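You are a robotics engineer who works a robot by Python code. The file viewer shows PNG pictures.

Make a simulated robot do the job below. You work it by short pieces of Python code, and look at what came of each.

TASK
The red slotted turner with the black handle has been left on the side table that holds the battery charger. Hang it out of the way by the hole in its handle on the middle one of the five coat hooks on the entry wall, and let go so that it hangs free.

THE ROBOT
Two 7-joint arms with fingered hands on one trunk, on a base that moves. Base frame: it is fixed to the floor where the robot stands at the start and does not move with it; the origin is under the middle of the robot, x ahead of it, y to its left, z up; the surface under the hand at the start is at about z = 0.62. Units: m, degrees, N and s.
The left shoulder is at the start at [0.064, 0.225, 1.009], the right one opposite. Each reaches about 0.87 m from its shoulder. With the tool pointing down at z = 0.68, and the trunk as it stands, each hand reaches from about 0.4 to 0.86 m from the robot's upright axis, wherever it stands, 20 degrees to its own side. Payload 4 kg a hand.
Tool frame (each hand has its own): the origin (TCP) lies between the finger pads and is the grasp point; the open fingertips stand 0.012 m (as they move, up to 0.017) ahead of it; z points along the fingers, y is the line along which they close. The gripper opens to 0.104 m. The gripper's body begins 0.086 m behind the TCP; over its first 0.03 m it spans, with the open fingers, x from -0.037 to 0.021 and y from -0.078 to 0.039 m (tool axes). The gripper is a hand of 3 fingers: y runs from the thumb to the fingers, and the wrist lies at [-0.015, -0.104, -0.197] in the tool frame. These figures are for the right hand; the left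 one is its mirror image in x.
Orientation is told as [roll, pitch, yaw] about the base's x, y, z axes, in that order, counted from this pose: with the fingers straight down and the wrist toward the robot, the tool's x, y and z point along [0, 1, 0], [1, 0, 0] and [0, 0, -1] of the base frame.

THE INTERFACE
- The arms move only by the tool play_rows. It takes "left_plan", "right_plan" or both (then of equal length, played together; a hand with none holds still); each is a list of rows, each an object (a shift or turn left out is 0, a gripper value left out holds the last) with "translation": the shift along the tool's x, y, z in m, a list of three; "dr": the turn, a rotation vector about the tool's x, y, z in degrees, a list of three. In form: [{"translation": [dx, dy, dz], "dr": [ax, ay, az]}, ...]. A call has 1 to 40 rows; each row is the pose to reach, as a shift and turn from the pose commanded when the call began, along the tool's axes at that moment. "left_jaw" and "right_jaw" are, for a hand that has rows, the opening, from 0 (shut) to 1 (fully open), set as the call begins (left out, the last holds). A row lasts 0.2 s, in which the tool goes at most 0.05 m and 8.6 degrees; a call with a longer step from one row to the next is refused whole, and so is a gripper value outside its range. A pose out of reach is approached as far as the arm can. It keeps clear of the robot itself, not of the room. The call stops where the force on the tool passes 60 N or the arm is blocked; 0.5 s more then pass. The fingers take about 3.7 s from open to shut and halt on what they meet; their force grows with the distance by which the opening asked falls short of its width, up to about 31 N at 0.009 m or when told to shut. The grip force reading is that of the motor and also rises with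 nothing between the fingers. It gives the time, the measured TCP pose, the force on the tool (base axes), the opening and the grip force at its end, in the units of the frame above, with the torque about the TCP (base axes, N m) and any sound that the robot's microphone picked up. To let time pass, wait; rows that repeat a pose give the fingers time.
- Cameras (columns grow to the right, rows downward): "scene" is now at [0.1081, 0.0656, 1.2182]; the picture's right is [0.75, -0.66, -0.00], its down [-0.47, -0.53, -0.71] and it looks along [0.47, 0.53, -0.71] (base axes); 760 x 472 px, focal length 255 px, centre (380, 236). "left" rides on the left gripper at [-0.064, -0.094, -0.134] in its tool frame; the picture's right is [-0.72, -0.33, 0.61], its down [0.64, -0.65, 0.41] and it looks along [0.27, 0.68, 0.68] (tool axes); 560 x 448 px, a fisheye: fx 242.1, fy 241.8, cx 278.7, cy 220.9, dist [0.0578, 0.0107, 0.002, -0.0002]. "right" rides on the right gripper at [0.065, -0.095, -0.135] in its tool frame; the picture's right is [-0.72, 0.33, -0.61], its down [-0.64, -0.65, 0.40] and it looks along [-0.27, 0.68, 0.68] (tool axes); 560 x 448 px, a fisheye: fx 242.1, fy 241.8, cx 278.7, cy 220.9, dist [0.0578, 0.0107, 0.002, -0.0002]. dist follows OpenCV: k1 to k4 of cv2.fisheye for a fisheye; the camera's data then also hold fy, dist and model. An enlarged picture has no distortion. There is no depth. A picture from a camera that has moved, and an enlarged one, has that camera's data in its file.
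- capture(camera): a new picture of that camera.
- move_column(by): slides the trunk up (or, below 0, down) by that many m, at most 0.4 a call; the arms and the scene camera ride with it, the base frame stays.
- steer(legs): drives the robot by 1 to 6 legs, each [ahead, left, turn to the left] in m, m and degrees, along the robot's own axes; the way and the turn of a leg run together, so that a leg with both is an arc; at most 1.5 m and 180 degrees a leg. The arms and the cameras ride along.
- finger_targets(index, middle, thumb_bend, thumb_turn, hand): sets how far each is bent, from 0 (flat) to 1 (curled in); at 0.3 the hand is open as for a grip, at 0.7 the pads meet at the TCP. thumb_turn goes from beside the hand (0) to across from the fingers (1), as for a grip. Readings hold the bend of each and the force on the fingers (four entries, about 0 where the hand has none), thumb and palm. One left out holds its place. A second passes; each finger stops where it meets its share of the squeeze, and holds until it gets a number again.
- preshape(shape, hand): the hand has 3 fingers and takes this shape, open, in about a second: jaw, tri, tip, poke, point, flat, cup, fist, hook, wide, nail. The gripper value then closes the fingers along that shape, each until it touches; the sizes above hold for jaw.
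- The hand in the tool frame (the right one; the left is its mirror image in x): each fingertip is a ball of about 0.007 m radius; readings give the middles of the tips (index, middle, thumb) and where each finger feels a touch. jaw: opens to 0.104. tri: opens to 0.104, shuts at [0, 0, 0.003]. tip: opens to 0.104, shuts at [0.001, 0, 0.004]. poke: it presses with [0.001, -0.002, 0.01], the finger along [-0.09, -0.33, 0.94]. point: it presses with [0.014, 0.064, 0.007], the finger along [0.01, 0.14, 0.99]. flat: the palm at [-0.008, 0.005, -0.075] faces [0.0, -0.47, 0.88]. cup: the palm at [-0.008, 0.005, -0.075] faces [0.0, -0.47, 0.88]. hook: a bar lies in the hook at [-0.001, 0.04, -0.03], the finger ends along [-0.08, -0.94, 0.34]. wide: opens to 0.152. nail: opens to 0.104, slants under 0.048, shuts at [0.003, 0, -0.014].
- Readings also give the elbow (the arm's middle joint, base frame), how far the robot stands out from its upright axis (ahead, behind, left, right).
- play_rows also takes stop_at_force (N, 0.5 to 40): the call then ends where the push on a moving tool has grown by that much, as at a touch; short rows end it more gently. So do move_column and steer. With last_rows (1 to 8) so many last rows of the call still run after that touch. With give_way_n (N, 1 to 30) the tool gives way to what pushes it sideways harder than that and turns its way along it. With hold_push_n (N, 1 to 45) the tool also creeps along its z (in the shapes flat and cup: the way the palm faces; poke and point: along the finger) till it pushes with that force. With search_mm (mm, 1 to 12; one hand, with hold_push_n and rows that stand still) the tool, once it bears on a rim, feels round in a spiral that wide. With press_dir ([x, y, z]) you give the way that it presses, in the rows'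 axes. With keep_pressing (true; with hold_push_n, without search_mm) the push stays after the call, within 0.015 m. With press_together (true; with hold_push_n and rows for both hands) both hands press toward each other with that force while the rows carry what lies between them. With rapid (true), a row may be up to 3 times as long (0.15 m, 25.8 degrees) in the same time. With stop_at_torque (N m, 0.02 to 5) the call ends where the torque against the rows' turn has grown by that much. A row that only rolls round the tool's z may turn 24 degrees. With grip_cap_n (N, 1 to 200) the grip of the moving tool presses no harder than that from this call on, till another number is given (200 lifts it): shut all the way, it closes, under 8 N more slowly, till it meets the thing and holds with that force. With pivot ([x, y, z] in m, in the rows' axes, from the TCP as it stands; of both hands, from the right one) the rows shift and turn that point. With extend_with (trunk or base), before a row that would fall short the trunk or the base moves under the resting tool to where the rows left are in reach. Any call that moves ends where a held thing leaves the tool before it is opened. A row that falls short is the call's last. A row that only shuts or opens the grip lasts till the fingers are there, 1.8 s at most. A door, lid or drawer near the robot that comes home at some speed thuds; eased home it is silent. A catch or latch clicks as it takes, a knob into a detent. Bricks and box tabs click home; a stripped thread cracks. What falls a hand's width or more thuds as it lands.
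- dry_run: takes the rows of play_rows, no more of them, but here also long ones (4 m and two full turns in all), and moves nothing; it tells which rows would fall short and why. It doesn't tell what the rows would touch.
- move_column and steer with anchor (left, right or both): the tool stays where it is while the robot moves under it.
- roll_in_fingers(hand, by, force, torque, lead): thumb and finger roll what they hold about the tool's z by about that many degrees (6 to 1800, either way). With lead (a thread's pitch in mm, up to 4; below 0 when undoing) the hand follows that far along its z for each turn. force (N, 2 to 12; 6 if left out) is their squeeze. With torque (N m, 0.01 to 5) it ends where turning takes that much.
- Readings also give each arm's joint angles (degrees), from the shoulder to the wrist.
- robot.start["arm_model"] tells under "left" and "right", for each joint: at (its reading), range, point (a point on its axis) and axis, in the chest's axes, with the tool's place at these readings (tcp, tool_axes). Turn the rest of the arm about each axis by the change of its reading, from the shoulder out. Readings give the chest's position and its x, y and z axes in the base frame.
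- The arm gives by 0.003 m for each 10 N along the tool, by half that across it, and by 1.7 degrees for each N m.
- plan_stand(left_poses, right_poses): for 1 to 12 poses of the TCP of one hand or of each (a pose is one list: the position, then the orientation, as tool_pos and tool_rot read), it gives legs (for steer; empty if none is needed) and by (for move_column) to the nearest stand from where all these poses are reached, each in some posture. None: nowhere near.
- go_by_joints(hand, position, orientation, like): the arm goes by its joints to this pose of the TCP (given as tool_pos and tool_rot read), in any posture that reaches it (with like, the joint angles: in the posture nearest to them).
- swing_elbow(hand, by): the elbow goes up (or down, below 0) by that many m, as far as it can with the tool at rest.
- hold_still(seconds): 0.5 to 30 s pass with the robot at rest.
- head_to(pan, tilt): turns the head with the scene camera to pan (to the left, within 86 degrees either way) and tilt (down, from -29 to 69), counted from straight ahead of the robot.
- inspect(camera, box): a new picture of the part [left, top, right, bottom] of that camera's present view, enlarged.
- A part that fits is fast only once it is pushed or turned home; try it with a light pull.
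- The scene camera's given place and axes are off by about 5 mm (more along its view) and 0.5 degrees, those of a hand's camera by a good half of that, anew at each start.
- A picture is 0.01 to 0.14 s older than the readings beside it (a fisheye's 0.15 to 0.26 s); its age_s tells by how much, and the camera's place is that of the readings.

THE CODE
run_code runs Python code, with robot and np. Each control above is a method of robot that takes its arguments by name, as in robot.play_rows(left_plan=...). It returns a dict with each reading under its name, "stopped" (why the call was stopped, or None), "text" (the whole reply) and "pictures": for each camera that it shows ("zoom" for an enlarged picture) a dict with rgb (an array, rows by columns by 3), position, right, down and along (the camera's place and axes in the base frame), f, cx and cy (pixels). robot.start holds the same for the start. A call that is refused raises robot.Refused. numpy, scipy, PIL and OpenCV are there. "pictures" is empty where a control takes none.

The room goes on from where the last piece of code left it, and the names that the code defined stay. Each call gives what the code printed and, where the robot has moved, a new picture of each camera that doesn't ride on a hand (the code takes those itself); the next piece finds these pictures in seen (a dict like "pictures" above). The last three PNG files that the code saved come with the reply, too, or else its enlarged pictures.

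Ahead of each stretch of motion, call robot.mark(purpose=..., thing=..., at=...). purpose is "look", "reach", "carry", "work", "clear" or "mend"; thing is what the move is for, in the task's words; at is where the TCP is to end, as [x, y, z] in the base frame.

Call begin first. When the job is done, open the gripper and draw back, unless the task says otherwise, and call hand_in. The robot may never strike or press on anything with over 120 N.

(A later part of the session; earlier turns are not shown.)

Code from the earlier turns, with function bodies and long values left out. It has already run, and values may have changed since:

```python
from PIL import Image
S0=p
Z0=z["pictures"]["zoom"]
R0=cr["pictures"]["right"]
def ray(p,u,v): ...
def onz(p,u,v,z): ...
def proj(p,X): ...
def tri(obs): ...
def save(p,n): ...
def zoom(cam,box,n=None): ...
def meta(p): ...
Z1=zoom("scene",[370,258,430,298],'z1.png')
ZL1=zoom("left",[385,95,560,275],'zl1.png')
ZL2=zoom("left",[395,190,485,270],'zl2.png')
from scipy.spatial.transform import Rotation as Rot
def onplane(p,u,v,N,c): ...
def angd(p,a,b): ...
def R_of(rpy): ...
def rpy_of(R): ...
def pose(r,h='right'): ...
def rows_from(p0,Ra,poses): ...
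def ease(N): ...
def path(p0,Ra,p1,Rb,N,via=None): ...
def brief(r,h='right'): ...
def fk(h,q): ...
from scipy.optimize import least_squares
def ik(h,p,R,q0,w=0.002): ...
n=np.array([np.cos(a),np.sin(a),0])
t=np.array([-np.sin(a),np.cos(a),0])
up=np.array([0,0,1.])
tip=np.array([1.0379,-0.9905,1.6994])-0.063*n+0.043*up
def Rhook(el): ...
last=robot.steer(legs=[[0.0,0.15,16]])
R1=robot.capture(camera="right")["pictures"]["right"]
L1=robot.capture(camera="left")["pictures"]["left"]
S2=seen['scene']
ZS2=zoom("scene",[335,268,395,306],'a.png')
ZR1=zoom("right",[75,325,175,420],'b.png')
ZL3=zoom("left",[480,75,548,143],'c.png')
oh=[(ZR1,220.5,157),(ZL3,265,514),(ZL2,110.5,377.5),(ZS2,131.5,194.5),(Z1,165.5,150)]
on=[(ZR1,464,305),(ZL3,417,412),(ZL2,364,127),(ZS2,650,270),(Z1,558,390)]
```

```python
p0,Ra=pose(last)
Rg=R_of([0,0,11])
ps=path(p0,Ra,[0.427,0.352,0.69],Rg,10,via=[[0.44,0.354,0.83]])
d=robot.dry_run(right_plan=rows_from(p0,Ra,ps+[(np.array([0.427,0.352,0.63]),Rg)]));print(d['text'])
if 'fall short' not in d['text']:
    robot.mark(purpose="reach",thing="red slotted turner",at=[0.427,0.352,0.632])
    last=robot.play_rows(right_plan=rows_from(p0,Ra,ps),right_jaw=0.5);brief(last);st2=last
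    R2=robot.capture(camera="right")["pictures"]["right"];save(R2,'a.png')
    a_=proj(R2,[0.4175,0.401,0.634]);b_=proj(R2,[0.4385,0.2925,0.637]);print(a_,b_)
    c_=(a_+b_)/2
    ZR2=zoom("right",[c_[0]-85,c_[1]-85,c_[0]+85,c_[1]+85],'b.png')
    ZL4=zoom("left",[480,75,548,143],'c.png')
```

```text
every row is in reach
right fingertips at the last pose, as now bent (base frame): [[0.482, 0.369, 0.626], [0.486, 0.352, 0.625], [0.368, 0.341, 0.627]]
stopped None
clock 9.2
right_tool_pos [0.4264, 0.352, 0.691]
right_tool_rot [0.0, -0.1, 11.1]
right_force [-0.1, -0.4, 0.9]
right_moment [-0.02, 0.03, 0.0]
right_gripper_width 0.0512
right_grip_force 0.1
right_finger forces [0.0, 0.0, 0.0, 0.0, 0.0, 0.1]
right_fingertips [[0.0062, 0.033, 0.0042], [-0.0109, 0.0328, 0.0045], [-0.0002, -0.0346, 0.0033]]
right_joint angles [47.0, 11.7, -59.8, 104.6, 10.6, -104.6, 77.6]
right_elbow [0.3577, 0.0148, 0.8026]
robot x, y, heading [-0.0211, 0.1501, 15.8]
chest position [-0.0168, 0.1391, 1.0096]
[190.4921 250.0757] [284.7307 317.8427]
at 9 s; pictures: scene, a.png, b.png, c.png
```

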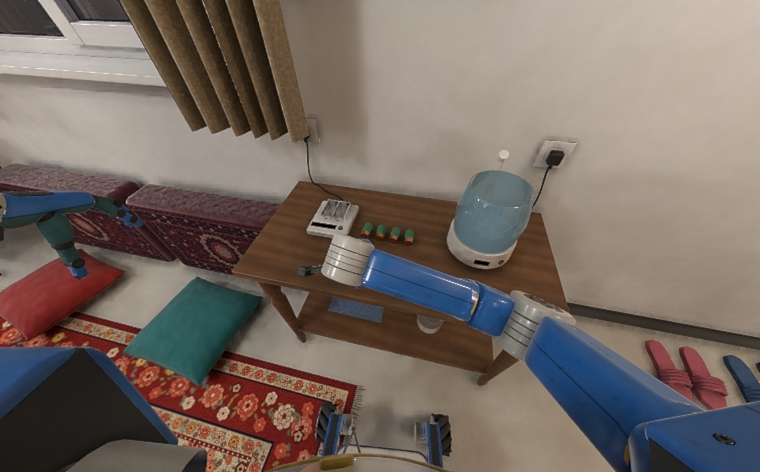

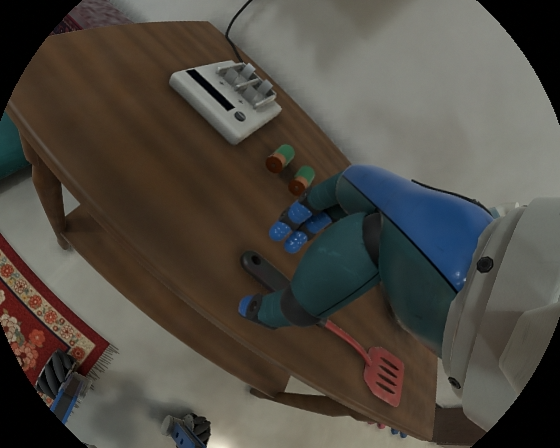

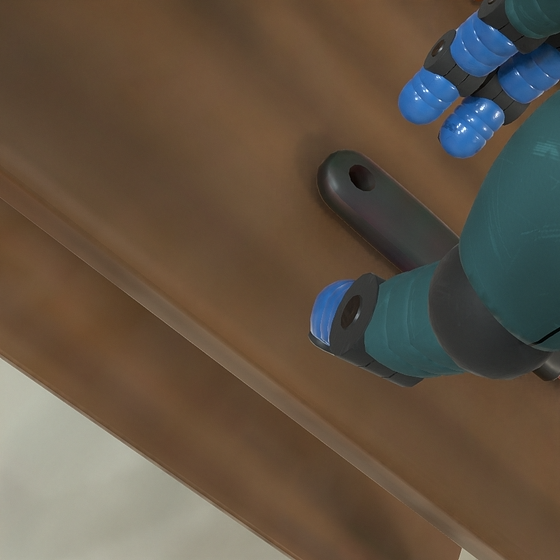

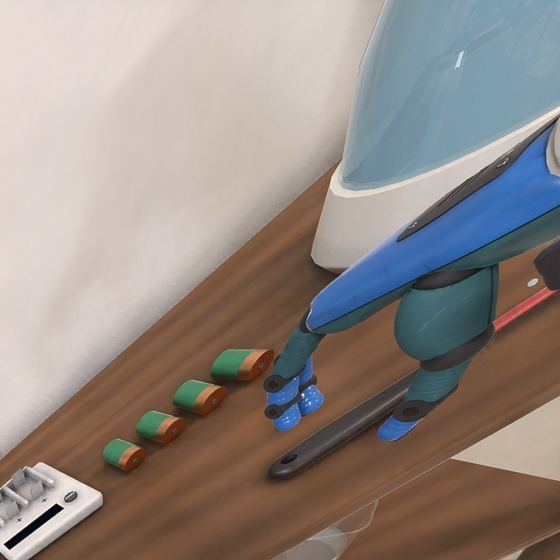

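```python
print(last['text'])
print(tri([(ZR2,362,178),(ZL4,289,459)]))
print(onz(ZR2,362,178,0.634),onz(R2,323,322,0.637),onz(R2,369,360,0.622))
ZR3=zoom("right",[230,240,290,300],'a.png')
ZR4=zoom("right",[295,295,415,415],'b.png')
ZL5=zoom("left",[490,85,545,140],'c.png')
```

```text
clock: 9.2
left_tool_pos: [0.216, 0.7289, 0.8776]
left_tool_rot: [0.1, 0.1, 15.8]
left_force: [0.3, 0.0, 0.6]
left_moment: [0.02, -0.04, -0.01]
left_gripper_width: 0.1038
left_grip_force: 0.1
left_shape: jaw
left_bend: [0.3, 0.3, 0.3, 0.97]
left_finger forces: [0.0, 0.0, 0.0, 0.1, 0.0, 0.0]
left_fingertips: [[-0.0061, 0.0577, 0.0042], [0.0111, 0.0589, 0.0042], [-0.0002, -0.059, 0.0024]]
left_joint angles: [-17.8, 62.2, 47.9, 120.2, 75.8, -89.7, 5.1]
left_elbow: [-0.1456, 0.6525, 0.8821]
right_tool_pos: [0.4264, 0.352, 0.691]
right_tool_rot: [0.0, -0.1, 11.1]
right_force: [-0.1, -0.4, 0.9]
right_moment: [-0.02, 0.03, 0.0]
right_gripper_width: 0.0512
right_grip_force: 0.1
right_shape: jaw
right_bend: [0.5, 0.5, 0.5, 1.0]
right_finger forces: [0.0, 0.0, 0.0, 0.0, 0.0, 0.1]
right_fingertips: [[0.0062, 0.033, 0.0042], [-0.0109, 0.0328, 0.0045], [-0.0002, -0.0346, 0.0033]]
right_joint angles: [47.0, 11.7, -59.8, 104.6, 10.6, -104.6, 77.6]
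right_elbow: [0.3577, 0.0148, 0.8026]
right joints allow a turn about the tool's z of: [20.0, -240.0]
trunk travel left (down, up): [-0.423, 0.517]
robot x, y, heading: [-0.0211, 0.1501, 15.8]
stands out: [0.553, 0.344, 0.582, 0.313]
chest position: [-0.0168, 0.1391, 1.0096]
chest axes: [[0.962, 0.2731, -0.0015], [-0.2731, 0.9619, 0.011], [0.0044, -0.0102, 0.9999]]
head pan, tilt: [5.0, 47.9]
(array([0.4723, 0.3481, 0.6224]), [0.0005, 0.0005])
[0.463  0.3509 0.634 ] [0.4698 0.2471 0.637 ] [0.4934 0.1283 0.622 ]
at 9 s; pictures: a.png, b.png, c.png
```

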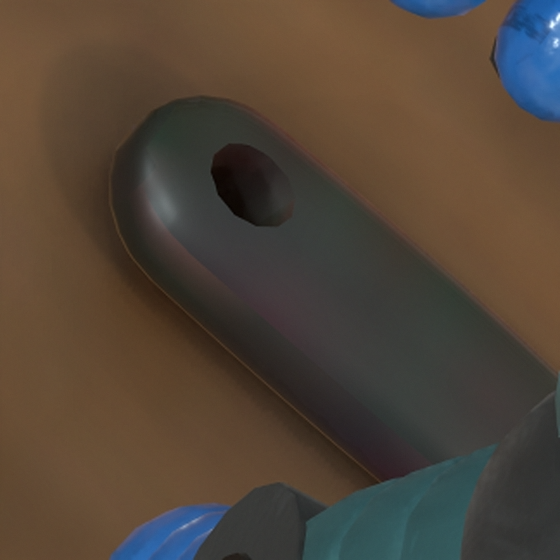

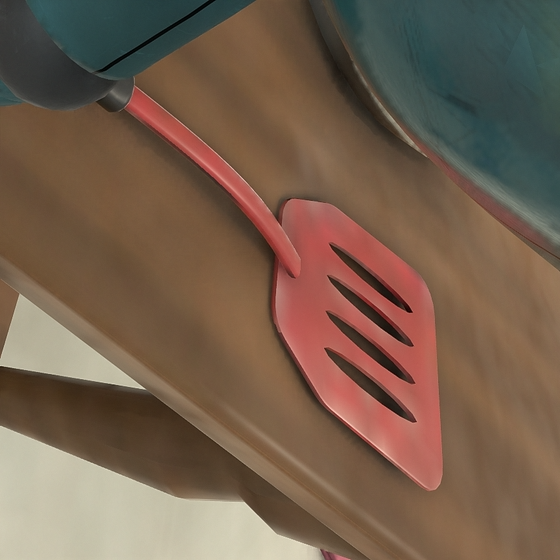

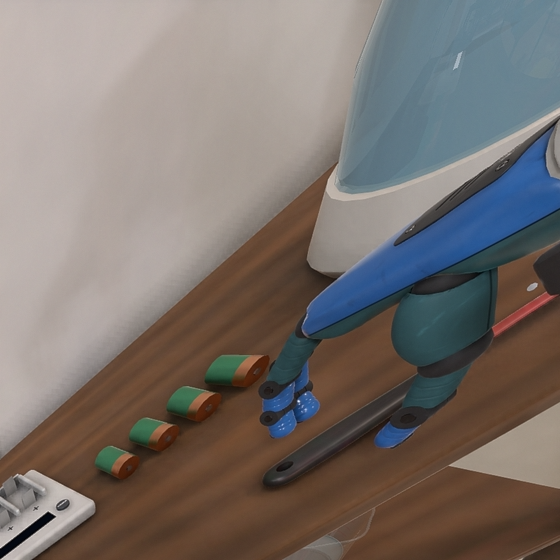

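```python
def Rc(p): 
    M=np.c_[p['right'],p['down'],p['along']];U,_,V=np.linalg.svd(M);return U@V
def corr(p,e):
    q=dict(p);M=Rc(p);q['position']=np.array(p['position'])+M@e[:3];M=M@Rot.from_rotvec(e[3:]).as_matrix()
    q['right'],q['down'],q['along']=M.T;return q
def rayres(p,u,v,X):
    o,d=ray(p,u,v);w=X-o;return w-d*(w@d)
p2,Rr2=pose(st2);ft=[p2+Rr2@np.array(f) for f in st2['right_fingertips']]
def f(x):
    eR,eL,eS=x[:6],x[6:12],x[12:18];h1=x[18:21];n1=x[21:24];h2=np.r_[x[24:26],h1[2]];hm=x[26:29]
    out=[eR[:3]/0.002,eR[3:]/0.004,eL[:3]/0.002,eL[3:]/0.004,eS[:3]/0.004,eS[3:]/0.007]
    for (p,u,v),e in zip(oh,(eR,eL,eL,eS,eS)): out.append(rayres(corr(p,e),u,v,h1)/0.0006)
    for (p,u,v),e in zip(on,(eR,eL,eL,eS,eS)): out.append(rayres(corr(p,e),u,v,n1)/0.002)
    for (p,u,v),e in zip([(S0,590,202),(R0,297,141),(ZL1,194,157),(S2,505,154.5)],(eS,eR,eL,eS)): out.append(rayres(corr(p,e),u,v,hm)/0.002)
    out.append(rayres(corr(ZR3,eR),252,185,h2)/0.0004);out.append(rayres(corr(ZL4,eL),289,459,h2)/0.0006)
    for X,a_,b_ in zip(ft,[(419,103),(460,135)],[(284,421),(311,402)]):
        out.append(rayres(corr(ZR2,eR),*a_,X)/0.001);out.append(rayres(corr(ZL4,eL),*b_,X)/0.0015)
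    return np.concatenate(out)
s=least_squares(f,np.r_[np.zeros(18),0.4175,0.401,0.634,0.4385,0.2925,0.637,0.466,0.35,0.7646,0.096,0.874]);x=s.x
eR,eL,eS=x[:6],x[6:12],x[12:18];print(s.cost,eR,eL,eS,x[18:],sep='\n')
h2=np.r_[x[24:26],x[20]]
n2=onz(corr(ZR4,eR),131,96,x[23]);print(n2,np.linalg.norm(n2-h2),np.linalg.norm(x[18:21]-x[21:24]),np.degrees(np.arctan2(n2[0]-h2[0],h2[1]-n2[1])))
bj=tri([(corr(Z0,eS),461,287),(corr(ZL1,eL),339,399),(corr(R0,eR),47,343)]);print(bj)
b2=onz(corr(ZR4,eR),294,270,bj[0][2]);print(b2,np.linalg.norm(b2-h2),np.linalg.norm(bj[0]-x[18:21]),np.degrees(np.arctan2(b2[0]-h2[0],h2[1]-b2[1])))
print('corner',tri([(corr(S0,eS),388,176),(corr(S2,eS),300,181),(corr(R1,eR),160,96),(corr(R2,eR),211,21),(corr(L1,eL),298,122)]))
```

```text
13.136535678585258
[-0.0002  0.0012  0.0008 -0.0003  0.0022 -0.0039]
[-0.0005  0.0019 -0.0045  0.0011  0.0055 -0.001 ]
[ 0.0019 -0.0038  0.0009  0.0045  0.0067  0.0033]
[0.4169 0.3976 0.6336 0.4374 0.2877 0.635  0.4625 0.3497 0.7636 0.0934
 0.8781]
[0.4745 0.239  0.635 ] 0.11132990793633779 0.11179659485527799 6.198329655077129
(array([0.459 , 0.1754, 0.6216]), [0.0021, 0.0017, 0.0011])
[0.4895 0.1211 0.6216] 0.23047636541140817 0.22646572431348821 6.732058474405783
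corner (array([0.7893, 0.7727, 0.6211]), [0.0031, 0.0037, 0.0035, 0.0013, 0.0025])
at 9 s; pictures: none, as the robot has not moved
```

```python
p0,Ra=pose(last)
Rg=R_of([0,0,6.4])
robot.mark(purpose="reach",thing="red slotted turner",at=[0.468,0.302,0.631])
ps=path(p0,Ra,[0.468,0.302,0.654],Rg,6,via=[[0.462,0.309,0.685]])
last=robot.play_rows(right_plan=rows_from(p0,Ra,ps));brief(last);st3=last
R3=robot.capture(camera="right")["pictures"]["right"]
a_=proj(corr(R3,eR),h2);print(a_)
ZR5=zoom("right",[a_[0]-30,a_[1]-30,a_[0]+40,a_[1]+40],'a.png')
ZR6=zoom("right",[180,190,350,360],'b.png')
ZL6=zoom("left",[490,85,545,140],'c.png')
print(proj(corr(ZR5,eR),h2),proj(corr(ZR6,eR),n2))
```

```text
stopped None
clock 10.8
right_tool_pos [0.4681, 0.3023, 0.6528]
right_tool_rot [0.0, 0.2, 6.1]
right_force [0.7, 0.1, 0.1]
right_moment [0.0, 0.01, 0.01]
right_gripper_width 0.0512
right_grip_force 0.0
right_finger forces [0.0, 0.0, 0.0, 0.0, 0.0, 0.0]
right_fingertips [[0.0062, 0.033, 0.0042], [-0.0109, 0.0328, 0.0045], [-0.0002, -0.0346, 0.0033]]
right_joint angles [42.4, 19.1, -58.4, 104.4, 10.0, -99.2, 78.3]
right_elbow [0.3549, -0.0317, 0.7942]
robot x, y, heading [-0.0211, 0.1501, 15.7]
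chest position [-0.0166, 0.139, 1.0086]
[208.2368 234.2173]
[256.645  237.6652] [430.8943 375.2802]
at 11 s; pictures: scene, a.png, b.png, c.png
```

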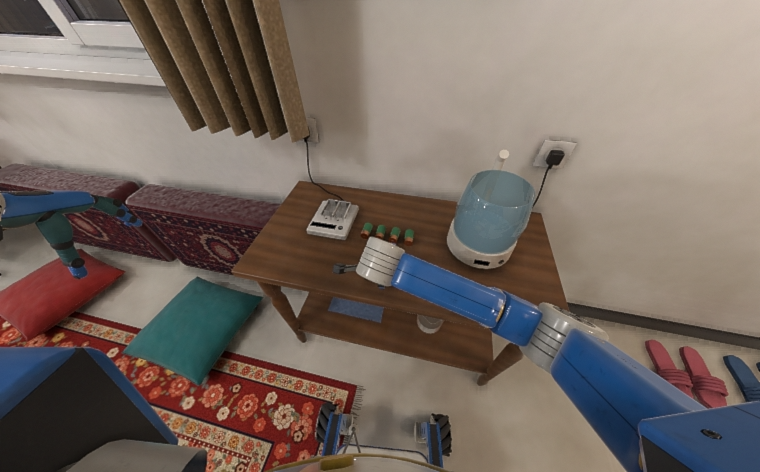

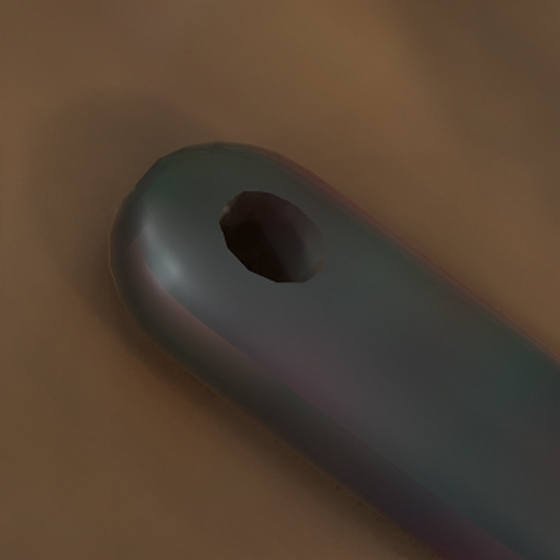

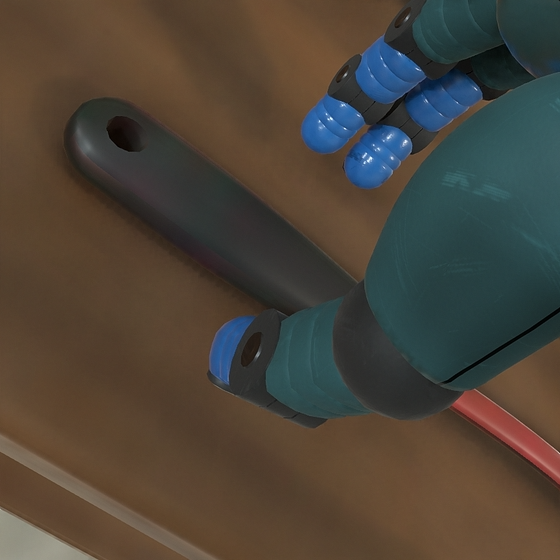

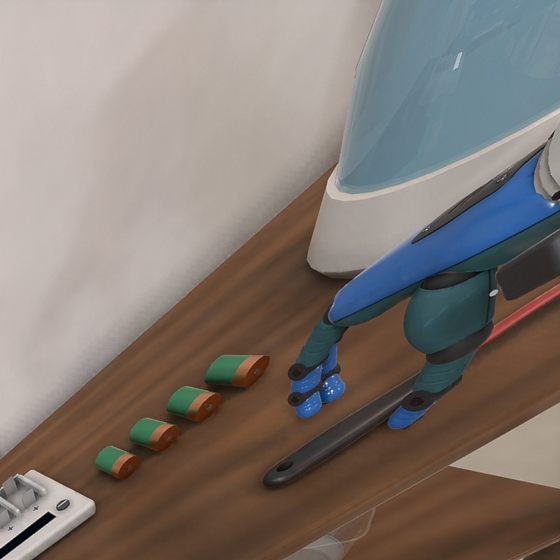

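```python
print(tri([(corr(ZR5,eR),272,236),(corr(ZR3,eR),252,185)]), onz(corr(ZR5,eR),272,236,0.6335))
p0,Ra=pose(last)
ps=[(np.array([0.4685,0.3018,z]),Rg) for z in np.arange(0.649,0.6245,-0.003)]
last=robot.play_rows(right_plan=rows_from(p0,Ra,ps),stop_at_force=2.5,right_jaw=0.42);brief(last);st4=last
R4=robot.capture(camera="right")["pictures"]["right"]
a_=proj(corr(R4,eR),h2);print(a_)
ZR7=zoom("right",[a_[0]-30,a_[1]-30,a_[0]+40,a_[1]+40],'a.png')
ZR8=zoom("right",[180,170,350,340],'b.png')
ZL7=zoom("left",[490,85,545,140],'c.png')
```

```text
(array([0.4667, 0.3485, 0.6287]), [0.0002, 0.0002]) [0.4638 0.3488 0.6335]
stopped stopped in row 8 (right hand): the force on the tool changed by as much as was asked; the commanded pose now lies on the row's line, as far along as the tool got
clock 13.0
right_tool_pos [0.4687, 0.3011, 0.6327]
right_tool_rot [0.1, 0.1, 6.5]
right_force [0.4, 0.0, 0.4]
right_moment [0.02, 0.0, 0.02]
right_gripper_width 0.0442
right_grip_force 0.0
right_finger forces [0.0, 0.1, 0.0, 0.1, 0.1, 0.1]
right_fingertips [[0.0059, 0.0291, 0.0034], [-0.0112, 0.0288, 0.0036], [-0.0004, -0.0305, 0.0023]]
right_joint angles [40.9, 19.1, -59.5, 102.8, 8.4, -96.3, 78.6]
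right_elbow [0.3464, -0.0348, 0.7873]
robot x, y, heading [-0.0212, 0.1501, 15.8]
chest position [-0.0167, 0.139, 1.0085]
[218.2067 224.0993]
at 13 s; pictures: scene, a.png, b.png, c.png
```

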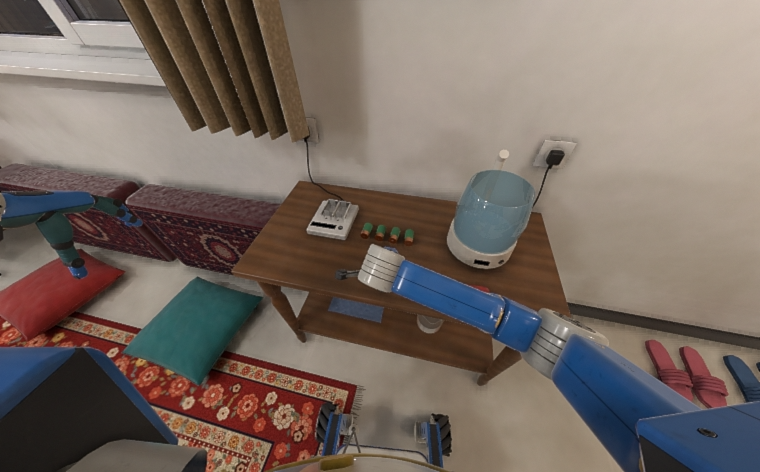

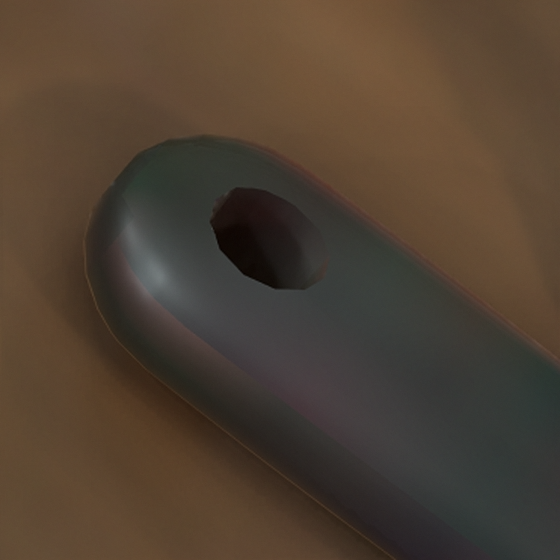

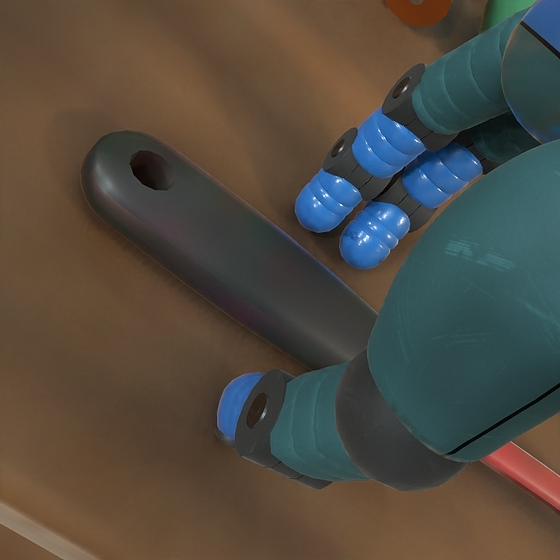

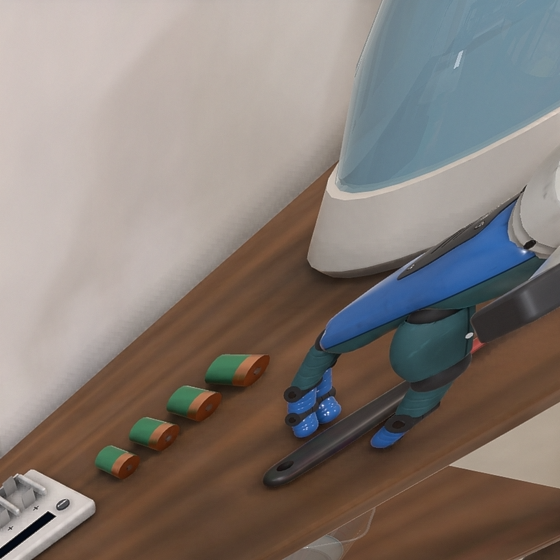

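```python
print(tri([(corr(ZR7,eR),269,239),(corr(ZR5,eR),272,236),(corr(ZR3,eR),252,185)]), onz(corr(ZR7,eR),269,239,0.6335))
p0,Ra=pose(last)
last=robot.play_rows(right_plan=[{"translation":[0,0.0005,0.0012]}]*8,right_jaw=0.0,grip_cap_n=22);brief(last);st5=last
print(last['text'])
R5=robot.capture(camera="right")["pictures"]["right"]
ZR9=zoom("right",[a_[0]-30,a_[1]-30,a_[0]+40,a_[1]+40],'a.png')
ZR10=zoom("right",[180,170,350,340],'b.png')
ZL8=zoom("left",[490,85,545,140],'c.png')
```

```text
(array([0.4665, 0.3486, 0.6292]), [0.0003, 0.0, 0.0003]) [0.4638 0.3488 0.6335]
stopped None
clock 14.8
right_tool_pos [0.4687, 0.3016, 0.6322]
right_tool_rot [0.2, 0.1, 6.5]
right_force [-0.5, 1.2, 2.4]
right_moment [0.04, -0.02, 0.04]
right_gripper_width 0.0167
right_grip_force 22.4
right_finger forces [14.7, 7.0, 0.0, 0.1, 22.3, 0.0]
right_fingertips [[0.0053, 0.014, 0.0043], [-0.0124, 0.0137, 0.0042], [0.0001, -0.0186, 0.0026]]
right_joint angles [40.8, 19.1, -59.5, 102.7, 8.4, -96.1, 78.6]
right_elbow [0.3484, -0.0333, 0.7853]
robot x, y, heading [-0.0211, 0.1501, 15.8]
chest position [-0.017, 0.139, 1.0086]
clock: 14.8
left_tool_pos: [0.2158, 0.7289, 0.8777]
left_tool_rot: [0.1, 0.1, 15.8]
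left_force: [-0.7, -0.3, 0.1]
left_mean force: [-0.09, -0.04, 0.11]
left_moment: [0.01, -0.02, 0.01]
left_gripper_width: 0.1038
left_grip_force: 0.1
left_shape: jaw
left_bend: [0.3, 0.3, 0.3, 0.97]
left_finger forces: [0.0, 0.0, 0.0, 0.0, 0.0, 0.1]
left_fingertips: [[-0.0061, 0.0577, 0.0042], [0.0111, 0.0589, 0.0042], [-0.0002, -0.059, 0.0024]]
left_joint angles: [-17.8, 62.3, 47.9, 120.1, 75.9, -89.7, 5.1]
left_elbow: [-0.1458, 0.6506, 0.8829]
right_tool_pos: [0.4687, 0.3016, 0.6322]
right_tool_rot: [0.2, 0.1, 6.5]
right_force: [-0.5, 1.2, 2.4]
right_mean force: [0.1, 0.09, 2.42]
right_moment: [0.04, -0.02, 0.04]
right_gripper_width: 0.0167
right_grip_force: 22.4
right_shape: jaw
right_bend: [0.65, 0.65, 0.62, 1.0]
right_finger forces: [14.7, 7.0, 0.0, 0.1, 22.3, 0.0]
right_fingertips: [[0.0053, 0.014, 0.0043], [-0.0124, 0.0137, 0.0042], [0.0001, -0.0186, 0.0026]]
right_touch: [[0.0047, 0.0109, 0.0045], [-0.0111, 0.0099, 0.0038], [-0.0004, -0.014, 0.0018]]
right_joint angles: [40.8, 19.1, -59.5, 102.7, 8.4, -96.1, 78.6]
right_elbow: [0.3484, -0.0333, 0.7853]
right joints allow a turn about the tool's z of: [30.0, -240.0]
trunk travel left (down, up): [-0.422, 0.518]
robot x, y, heading: [-0.0211, 0.1501, 15.8]
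stands out: [0.565, 0.344, 0.582, 0.349]
chest position: [-0.017, 0.139, 1.0086]
chest axes: [[0.962, 0.2732, -0.0012], [-0.2731, 0.9619, 0.0113], [0.0042, -0.0105, 0.9999]]
head pan, tilt: [5.0, 47.9]
at 15 s; pictures: scene, a.png, b.png, c.png
```

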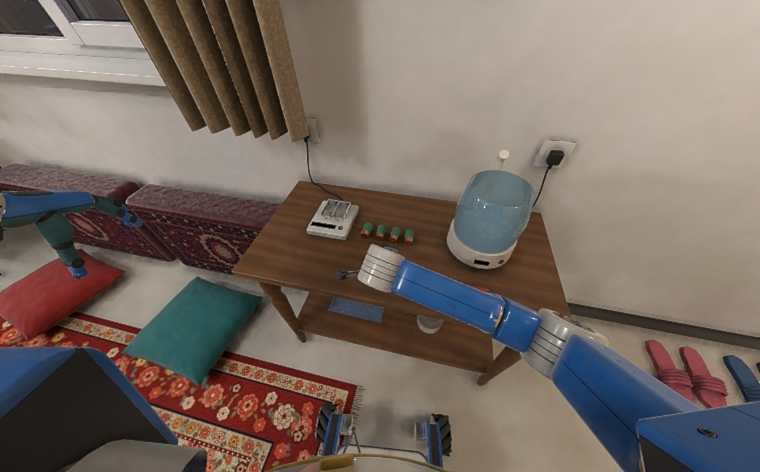

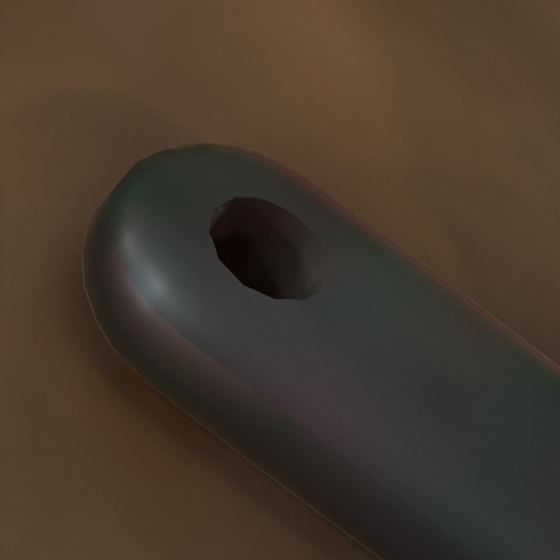

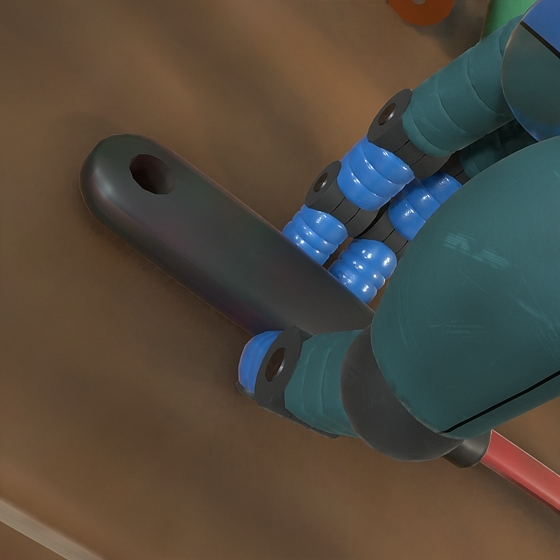

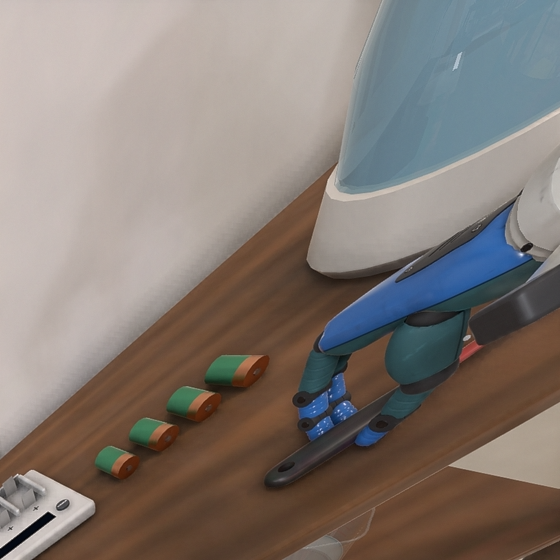

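```python
p0,Ra=pose(last)
robot.mark(purpose="carry",thing="red slotted turner",at=[0.455,0.30,0.76])
ps=path(p0,Ra,[0.455,0.30,0.76],Ra,9,via=[p0+[0,0,0.06]])
last=robot.play_rows(right_plan=rows_from(p0,Ra,ps));brief(last);st6=last;print(last.get('right_touch'))
R6=robot.capture(camera="right")["pictures"]["right"];save(R6,'b.png')
ZR11=zoom("right",[a_[0]-30,a_[1]-30,a_[0]+40,a_[1]+40],'a.png')
L2=robot.capture(camera="left")["pictures"]["left"]
c_=proj(L2,[0.46,0.25,0.76]);print(c_)
ZL9=zoom("left",[c_[0]-45,c_[1]-45,c_[0]+45,c_[1]+45],'c.png')
```

```text
stopped None
clock 17.0
right_tool_pos [0.4537, 0.3019, 0.7595]
right_tool_rot [0.1, 0.0, 6.5]
right_force [-0.7, 0.2, -1.6]
right_moment [0.09, 0.02, 0.03]
right_gripper_width 0.0161
right_grip_force 22.1
right_finger forces [14.8, 7.0, 0.1, 0.0, 21.6, 0.0]
right_fingertips [[0.0053, 0.014, 0.0043], [-0.0124, 0.0137, 0.0042], [-0.0006, -0.018, 0.0031]]
right_joint angles [49.3, 17.4, -50.7, 113.5, 16.0, -114.2, 75.4]
right_elbow [0.3783, -0.0063, 0.8238]
robot x, y, heading [-0.0211, 0.1501, 15.8]
chest position [-0.0153, 0.1376, 1.0097]
[[0.0048, 0.0097, 0.0035], [-0.0118, 0.0098, 0.0044], [-0.0008, -0.0132, 0.0026]]
[545.1964  15.9052]
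Traceback (most recent call last):
  File "code16", line 10, in <module>
    ZL9=zoom("left",[c_[0]-45,c_[1]-45,c_[0]+45,c_[1]+45],'c.png')
  File "code2", line 28, in zoom
    z=robot.inspect(camera=cam,box=[int(b) for b in box])["pictures"]["zoom"]
      ~~~~~~~~~~~~~^^^^^^^^^^^^^^^^^^^^^^^^^^^^^^^^^^^^^^
Refused: -29 is not a number from 0 to 448
at 17 s; pictures: scene, b.png, a.png
```

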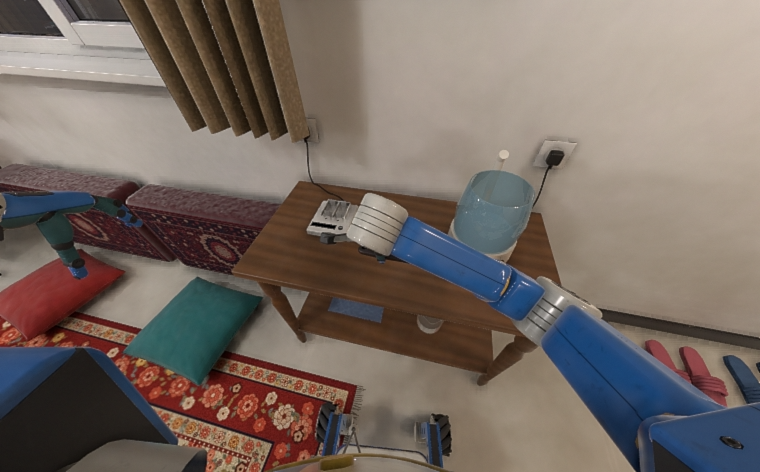

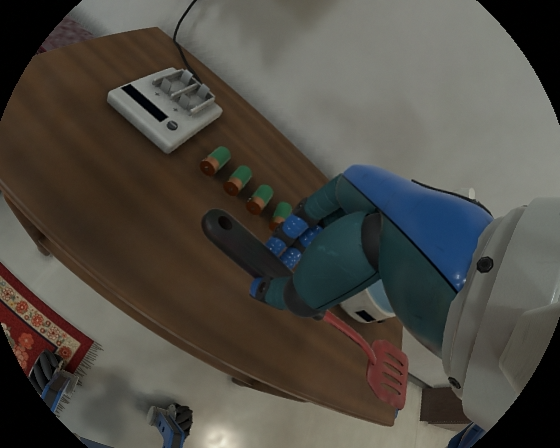

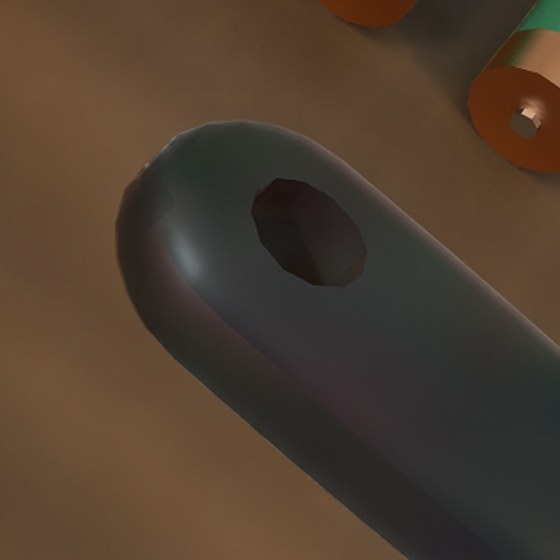

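```python
HB=[188,194,258,264];BB=[300,295,420,415]
ZR12=zoom("right",BB,None);ZR13=zoom("right",HB,'a.png')
def big(p,n,box=None,k=2,g=1.0):
    im=Image.fromarray(p['rgb'])
    if box: im=im.crop(box)
    im=im.resize((im.width*k,im.height*k),Image.BICUBIC).point(lambda v:min(255,int(v*g)));im.save(n)
big(ZR4,'b.png');big(ZR12,'c.png',g=1.3)
```

```text
at 17 s; pictures: a.png, b.png, c.png
```

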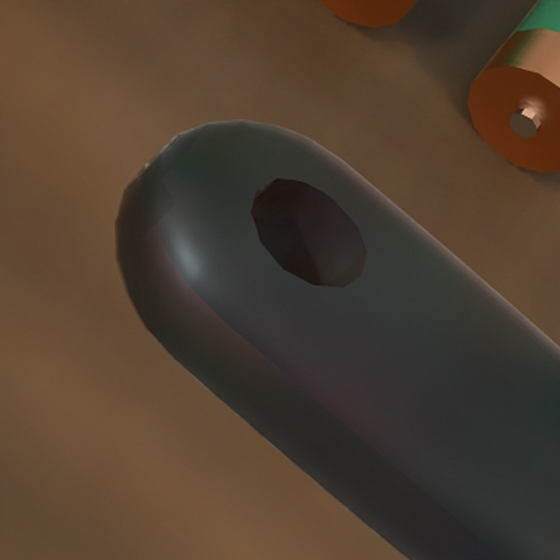

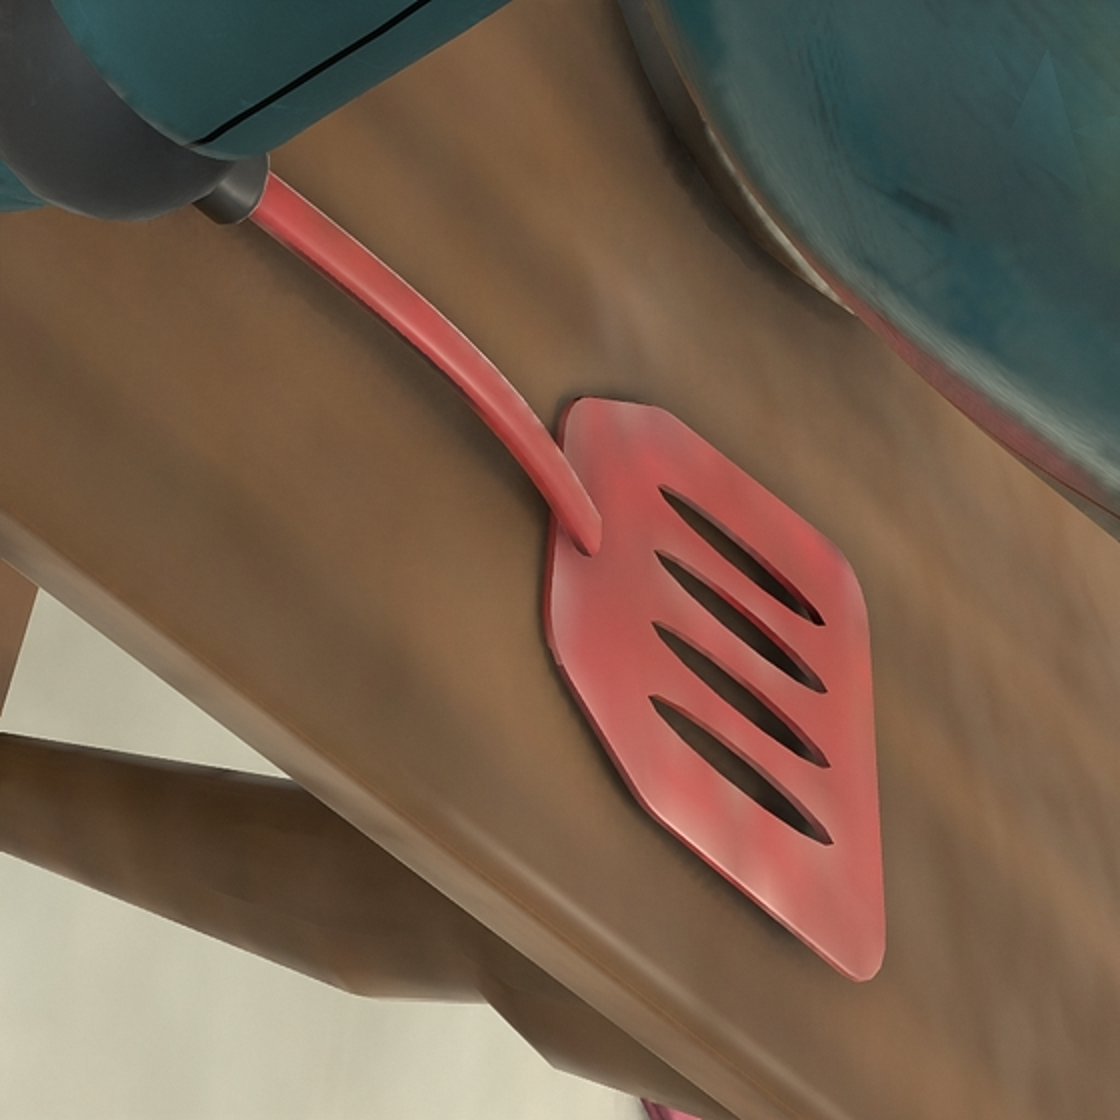

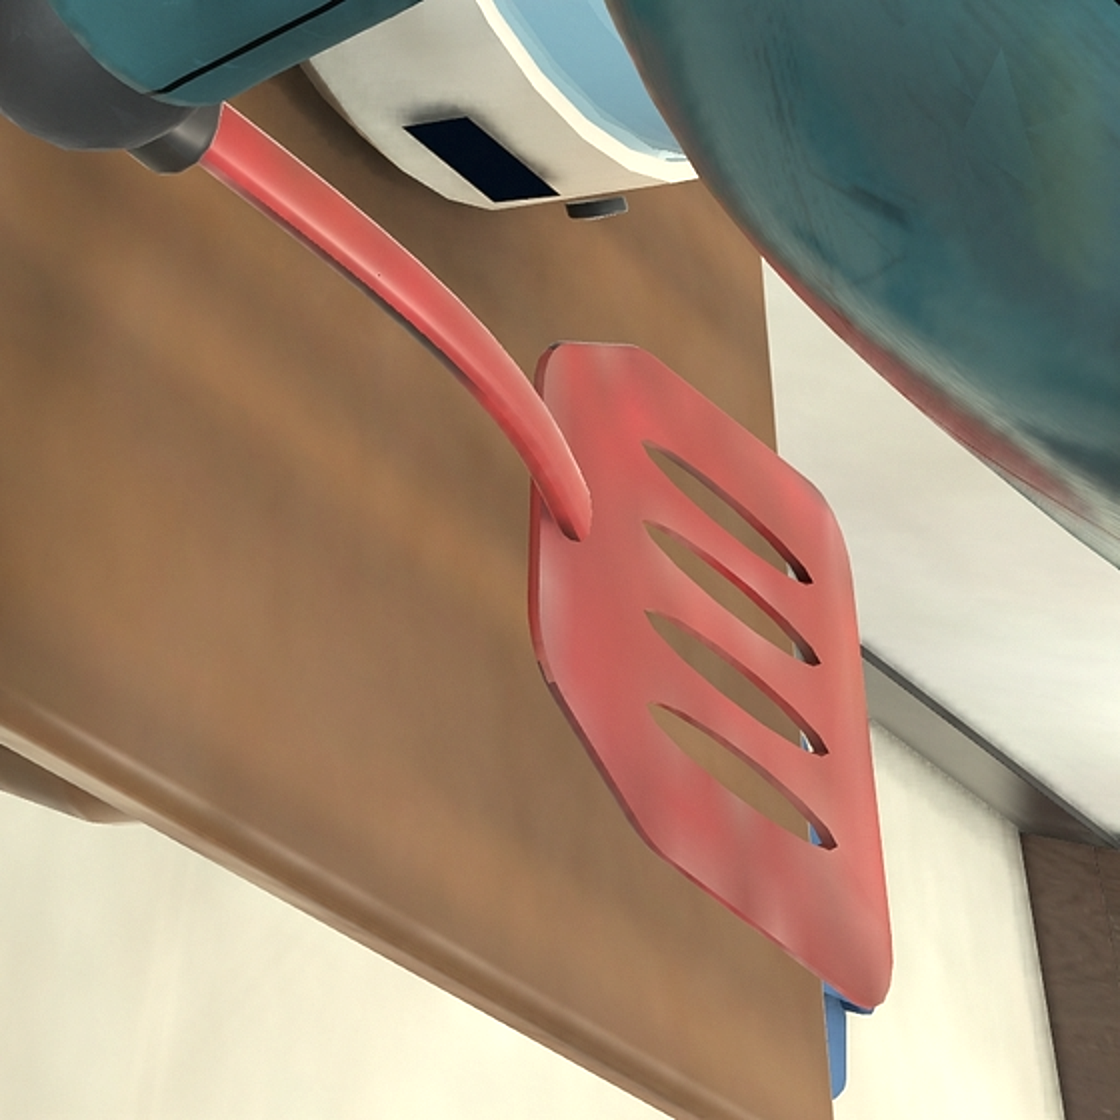

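```python
def model(m):
    xa,za,xb,zb,sp,xn,zn=m
    ys=np.array([1.5,0.5,-0.5,-1.5])*sp
    return np.array([[0,0,0],[xn,0,zn]]+[[xa,y,za] for y in ys]+[[xb,y,zb] for y in ys])
sl4=np.array([(661,487),(656,552),(654,623),(651,698),(823,624),(826,691),(829,766),(831,843)])/2
sl12=np.array([(644,442),(645,522),(647,613),(649,705),(811,582),(819,663),(828,753),(836,848)])/2
sl0=[(510,284),(499,299),(490,317),(480,334),(600,331),(592,349),(583,368),(574,386)]
# (pic, cam, view id, turner pose id, point id, u, v, sigma)
OB=[(ZR1,'R',0,0,0,220.5,157,.0004),(ZR1,'R',0,0,1,464,305,.001),(ZL3,'L',1,0,0,265,514,.0006),(ZL3,'L',1,0,1,417,412,.002),
(ZL2,'L',2,0,0,110.5,377.5,.0004),(ZL2,'L',2,0,1,364,127,.001),(ZS2,'S',3,0,0,131.5,194.5,.0004),(ZS2,'S',3,0,1,650,270,.001),(Z1,'S',4,0,0,165.5,150,.0004),(Z1,'S',4,0,1,558,390,.001),
(ZR3,'R',5,1,0,252,185,.0002),(ZR4,'R',5,1,1,131,96,.001),(ZL4,'L',6,1,0,289,459,.0006),(ZR5,'R',7,1,0,272,236,.0002),(ZR7,'R',8,1,0,269,239,.0002),
(ZR13,'R',9,2,0,309,233,.0002),(ZR12,'R',9,2,1,108,65,.001)]
OB+=[(Z0,'S',4,0,2+i,*sl0[i],.0008) for i in range(8)]+[(ZR4,'R',5,1,2+i,*sl4[i],.0004) for i in range(8)]+[(ZR12,'R',9,2,2+i,*sl12[i],.0004) for i in range(8)]
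p6,Rr6=pose(st6)
def f(x):
    E={'R':x[:6],'L':x[6:12],'S':x[12:18]};M=model(x[18:25]);zh=x[25]
    T=[(np.r_[x[26:28],zh],R_of([0,0,x[28]])),(np.r_[x[29:31],zh],R_of([0,0,x[31]]))]
    Rin=Rot.from_rotvec(x[35:38]).as_matrix();T.append((p6+Rr6@x[32:35],Rr6@Rin))
    V=x[38:].reshape(-1,6)
    out=[x[:3]/0.002,x[3:6]/0.004,x[6:9]/0.002,x[9:12]/0.004,x[12:15]/0.004,x[15:18]/0.007,(V[:,:3]/0.0004).ravel(),(V[:,3:]/0.0012).ravel()]
    for p,c,v,k,i,u,w,sg in OB:
        out.append(rayres(corr(p,E[c]+V[v]),u,w,T[k][0]+T[k][1]@M[i])/sg)
    for X,a1,b1 in zip(ft,[(419,103),(460,135)],[(284,421),(311,402)]):
        out.append(rayres(corr(ZR2,E['R']),*a1,X)/0.001);out.append(rayres(corr(ZL4,E['L']+V[6]),*b1,X)/0.0015)
    g=x[32:35]+Rin@np.array([-0.048,0,0.007])
    out.append([(g[1]+0.0018)/0.0007,(g[2]-0.003)/0.001,(zh-0.635)/0.002])
    return np.concatenate(out)
x0=np.r_[eR,eL,eS,-0.245,0.01,-0.3,0.01,0.014,-0.111,0.003,0.634,0.417,0.398,11,0.4625,0.3497,6.4,0.047,0,-0.004,0,0,0,np.zeros(60)]
s=least_squares(f,x0,x_scale='jac');x=s.x
print(s.cost);print(x[:6],x[6:12],x[12:18],x[18:25],x[25:32],sep='\n');print('in hand',x[32:35],np.degrees(x[35:38]))
sd=np.sqrt(np.diag(np.linalg.inv(s.jac.T@s.jac)));print(sd[32:35],np.degrees(sd[35:38]),sd[:6])
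XB=x.copy();eR,eL,eS=x[:6],x[6:12],x[12:18];MT=model(x[18:25])
```

```text
20.390882604209136
[-0.0001  0.001  -0.0007 -0.0001  0.0035 -0.0037]
[-0.0002  0.0019 -0.0044  0.0007  0.0053 -0.0017]
[ 0.0018 -0.0029  0.0025  0.0058  0.0055  0.0003]
[-0.2471  0.007  -0.3007  0.0018  0.0131 -0.1117 -0.0009]
[ 0.6341  0.4166  0.3977 10.7377  0.4631  0.3492  6.3986]
in hand [ 0.045  -0.0018 -0.0074] [0.0973 5.3674 0.2613]
[0.0008 0.0007 0.0009] [0.6248 0.2677 0.2765] [0.0008 0.0008 0.0013 0.0033 0.0031 0.003 ]
at 17 s; pictures: none, as the robot has not moved
```

```python
robot.mark(purpose="look",thing="way to the coat hooks",at=list(map(float,last['right_tool_pos'])))
last=robot.head_to(pan=-80,tilt=35)
S3=robot.capture(camera="scene")["pictures"]["scene"]
hole_t=XB[32:35].copy()
Rh=Rhook(55.5);ph=tip-Rh@np.array([0.046,-0.002,0.01])
qnow=np.array(last['right_joint angles'])
def segd(P,a,b):
    s=np.clip((P-a)@(b-a)/((b-a)@(b-a)),0,1);return np.linalg.norm(P-a-s*(b-a))
BL=np.array([[-0.28,-0.04,0.02],[-0.28,0.04,0.02],[-0.19,-0.04,0.02]])
def clear(q):
    p,R,J=fk('right',q);B=p+BL@R.T
    return round(min(min(segd(b,J[1],J[3]),segd(b,J[3],J[5])) for b in B),3)
for bx,by,hd in [(0.30,-0.68,-10),(0.33,-0.72,-5),(0.30,-0.75,-10),(0.28,-0.7,-15),(0.3,-0.8,0)]:
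  Rb=Rot.from_euler('z',hd,degrees=True).as_matrix();c=np.array([bx,by,1.50])
  print((bx,by,hd),'left clearance',0.91-(c+Rb@np.array([0.465,0.52,0]))@n)
  for P in (ph-0.13*n-0.08*t+0.02*up,ph,ph+0.05*Rh[:,2]):
    q,e=ik('right',Rb.T@(P-c),Rb.T@Rh,qnow);print('  ',q.round(0),round(e,4),clear(q))
print(clear(qnow))
```

```text
(0.3, -0.68, -10) left clearance 0.10718991490635921
   [133.  79. -89.  87.  80. -99. 109.] 0.0 0.212
   [130.  55. -93.  67.  80. -94. 114.] 0.0 0.244
   [125.  53. -92.  67.  78. -91. 117.] 0.0 0.254
(0.33, -0.72, -5) left clearance 0.1158702175028189
   [ 138.   85.  -90.   97.   82. -108.  115.] 0.0 0.174
   [135.  62. -97.  80.  83. -99. 123.] 0.0 0.245
   [130.  61. -96.  81.  81. -96. 126.] 0.0 0.256
(0.3, -0.75, -10) left clearance 0.11741572690572799
   [ 138.   73.  -93.   90.   84. -102.  118.] 0.0 0.211
   [133.  47. -95.  66.  84. -96. 120.] 0.0 0.248
   [128.  45. -94.  66.  81. -93. 123.] 0.0 0.257
(0.28, -0.7, -15) left clearance 0.10198906269091423
   [132.  68. -90.  80.  82. -95. 110.] 0.0 0.233
   [128.  41. -90.  53.  80. -92. 111.] 0.0 0.243
   [107.  -7.  47.  52. -61. -97.  65.] 0.0 0.193
(0.3, -0.8, 0) left clearance 0.1941099132807892
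   [ 144.   79.  -96.   97.   85. -110.  124.] 0.0 0.177
   [ 137.   55. -101.   75.   86. -101.  127.] 0.0 0.249
   [ 132.   54. -100.   75.   83.  -98.  130.] 0.0 0.259
0.11
at 19 s; pictures: scene
```

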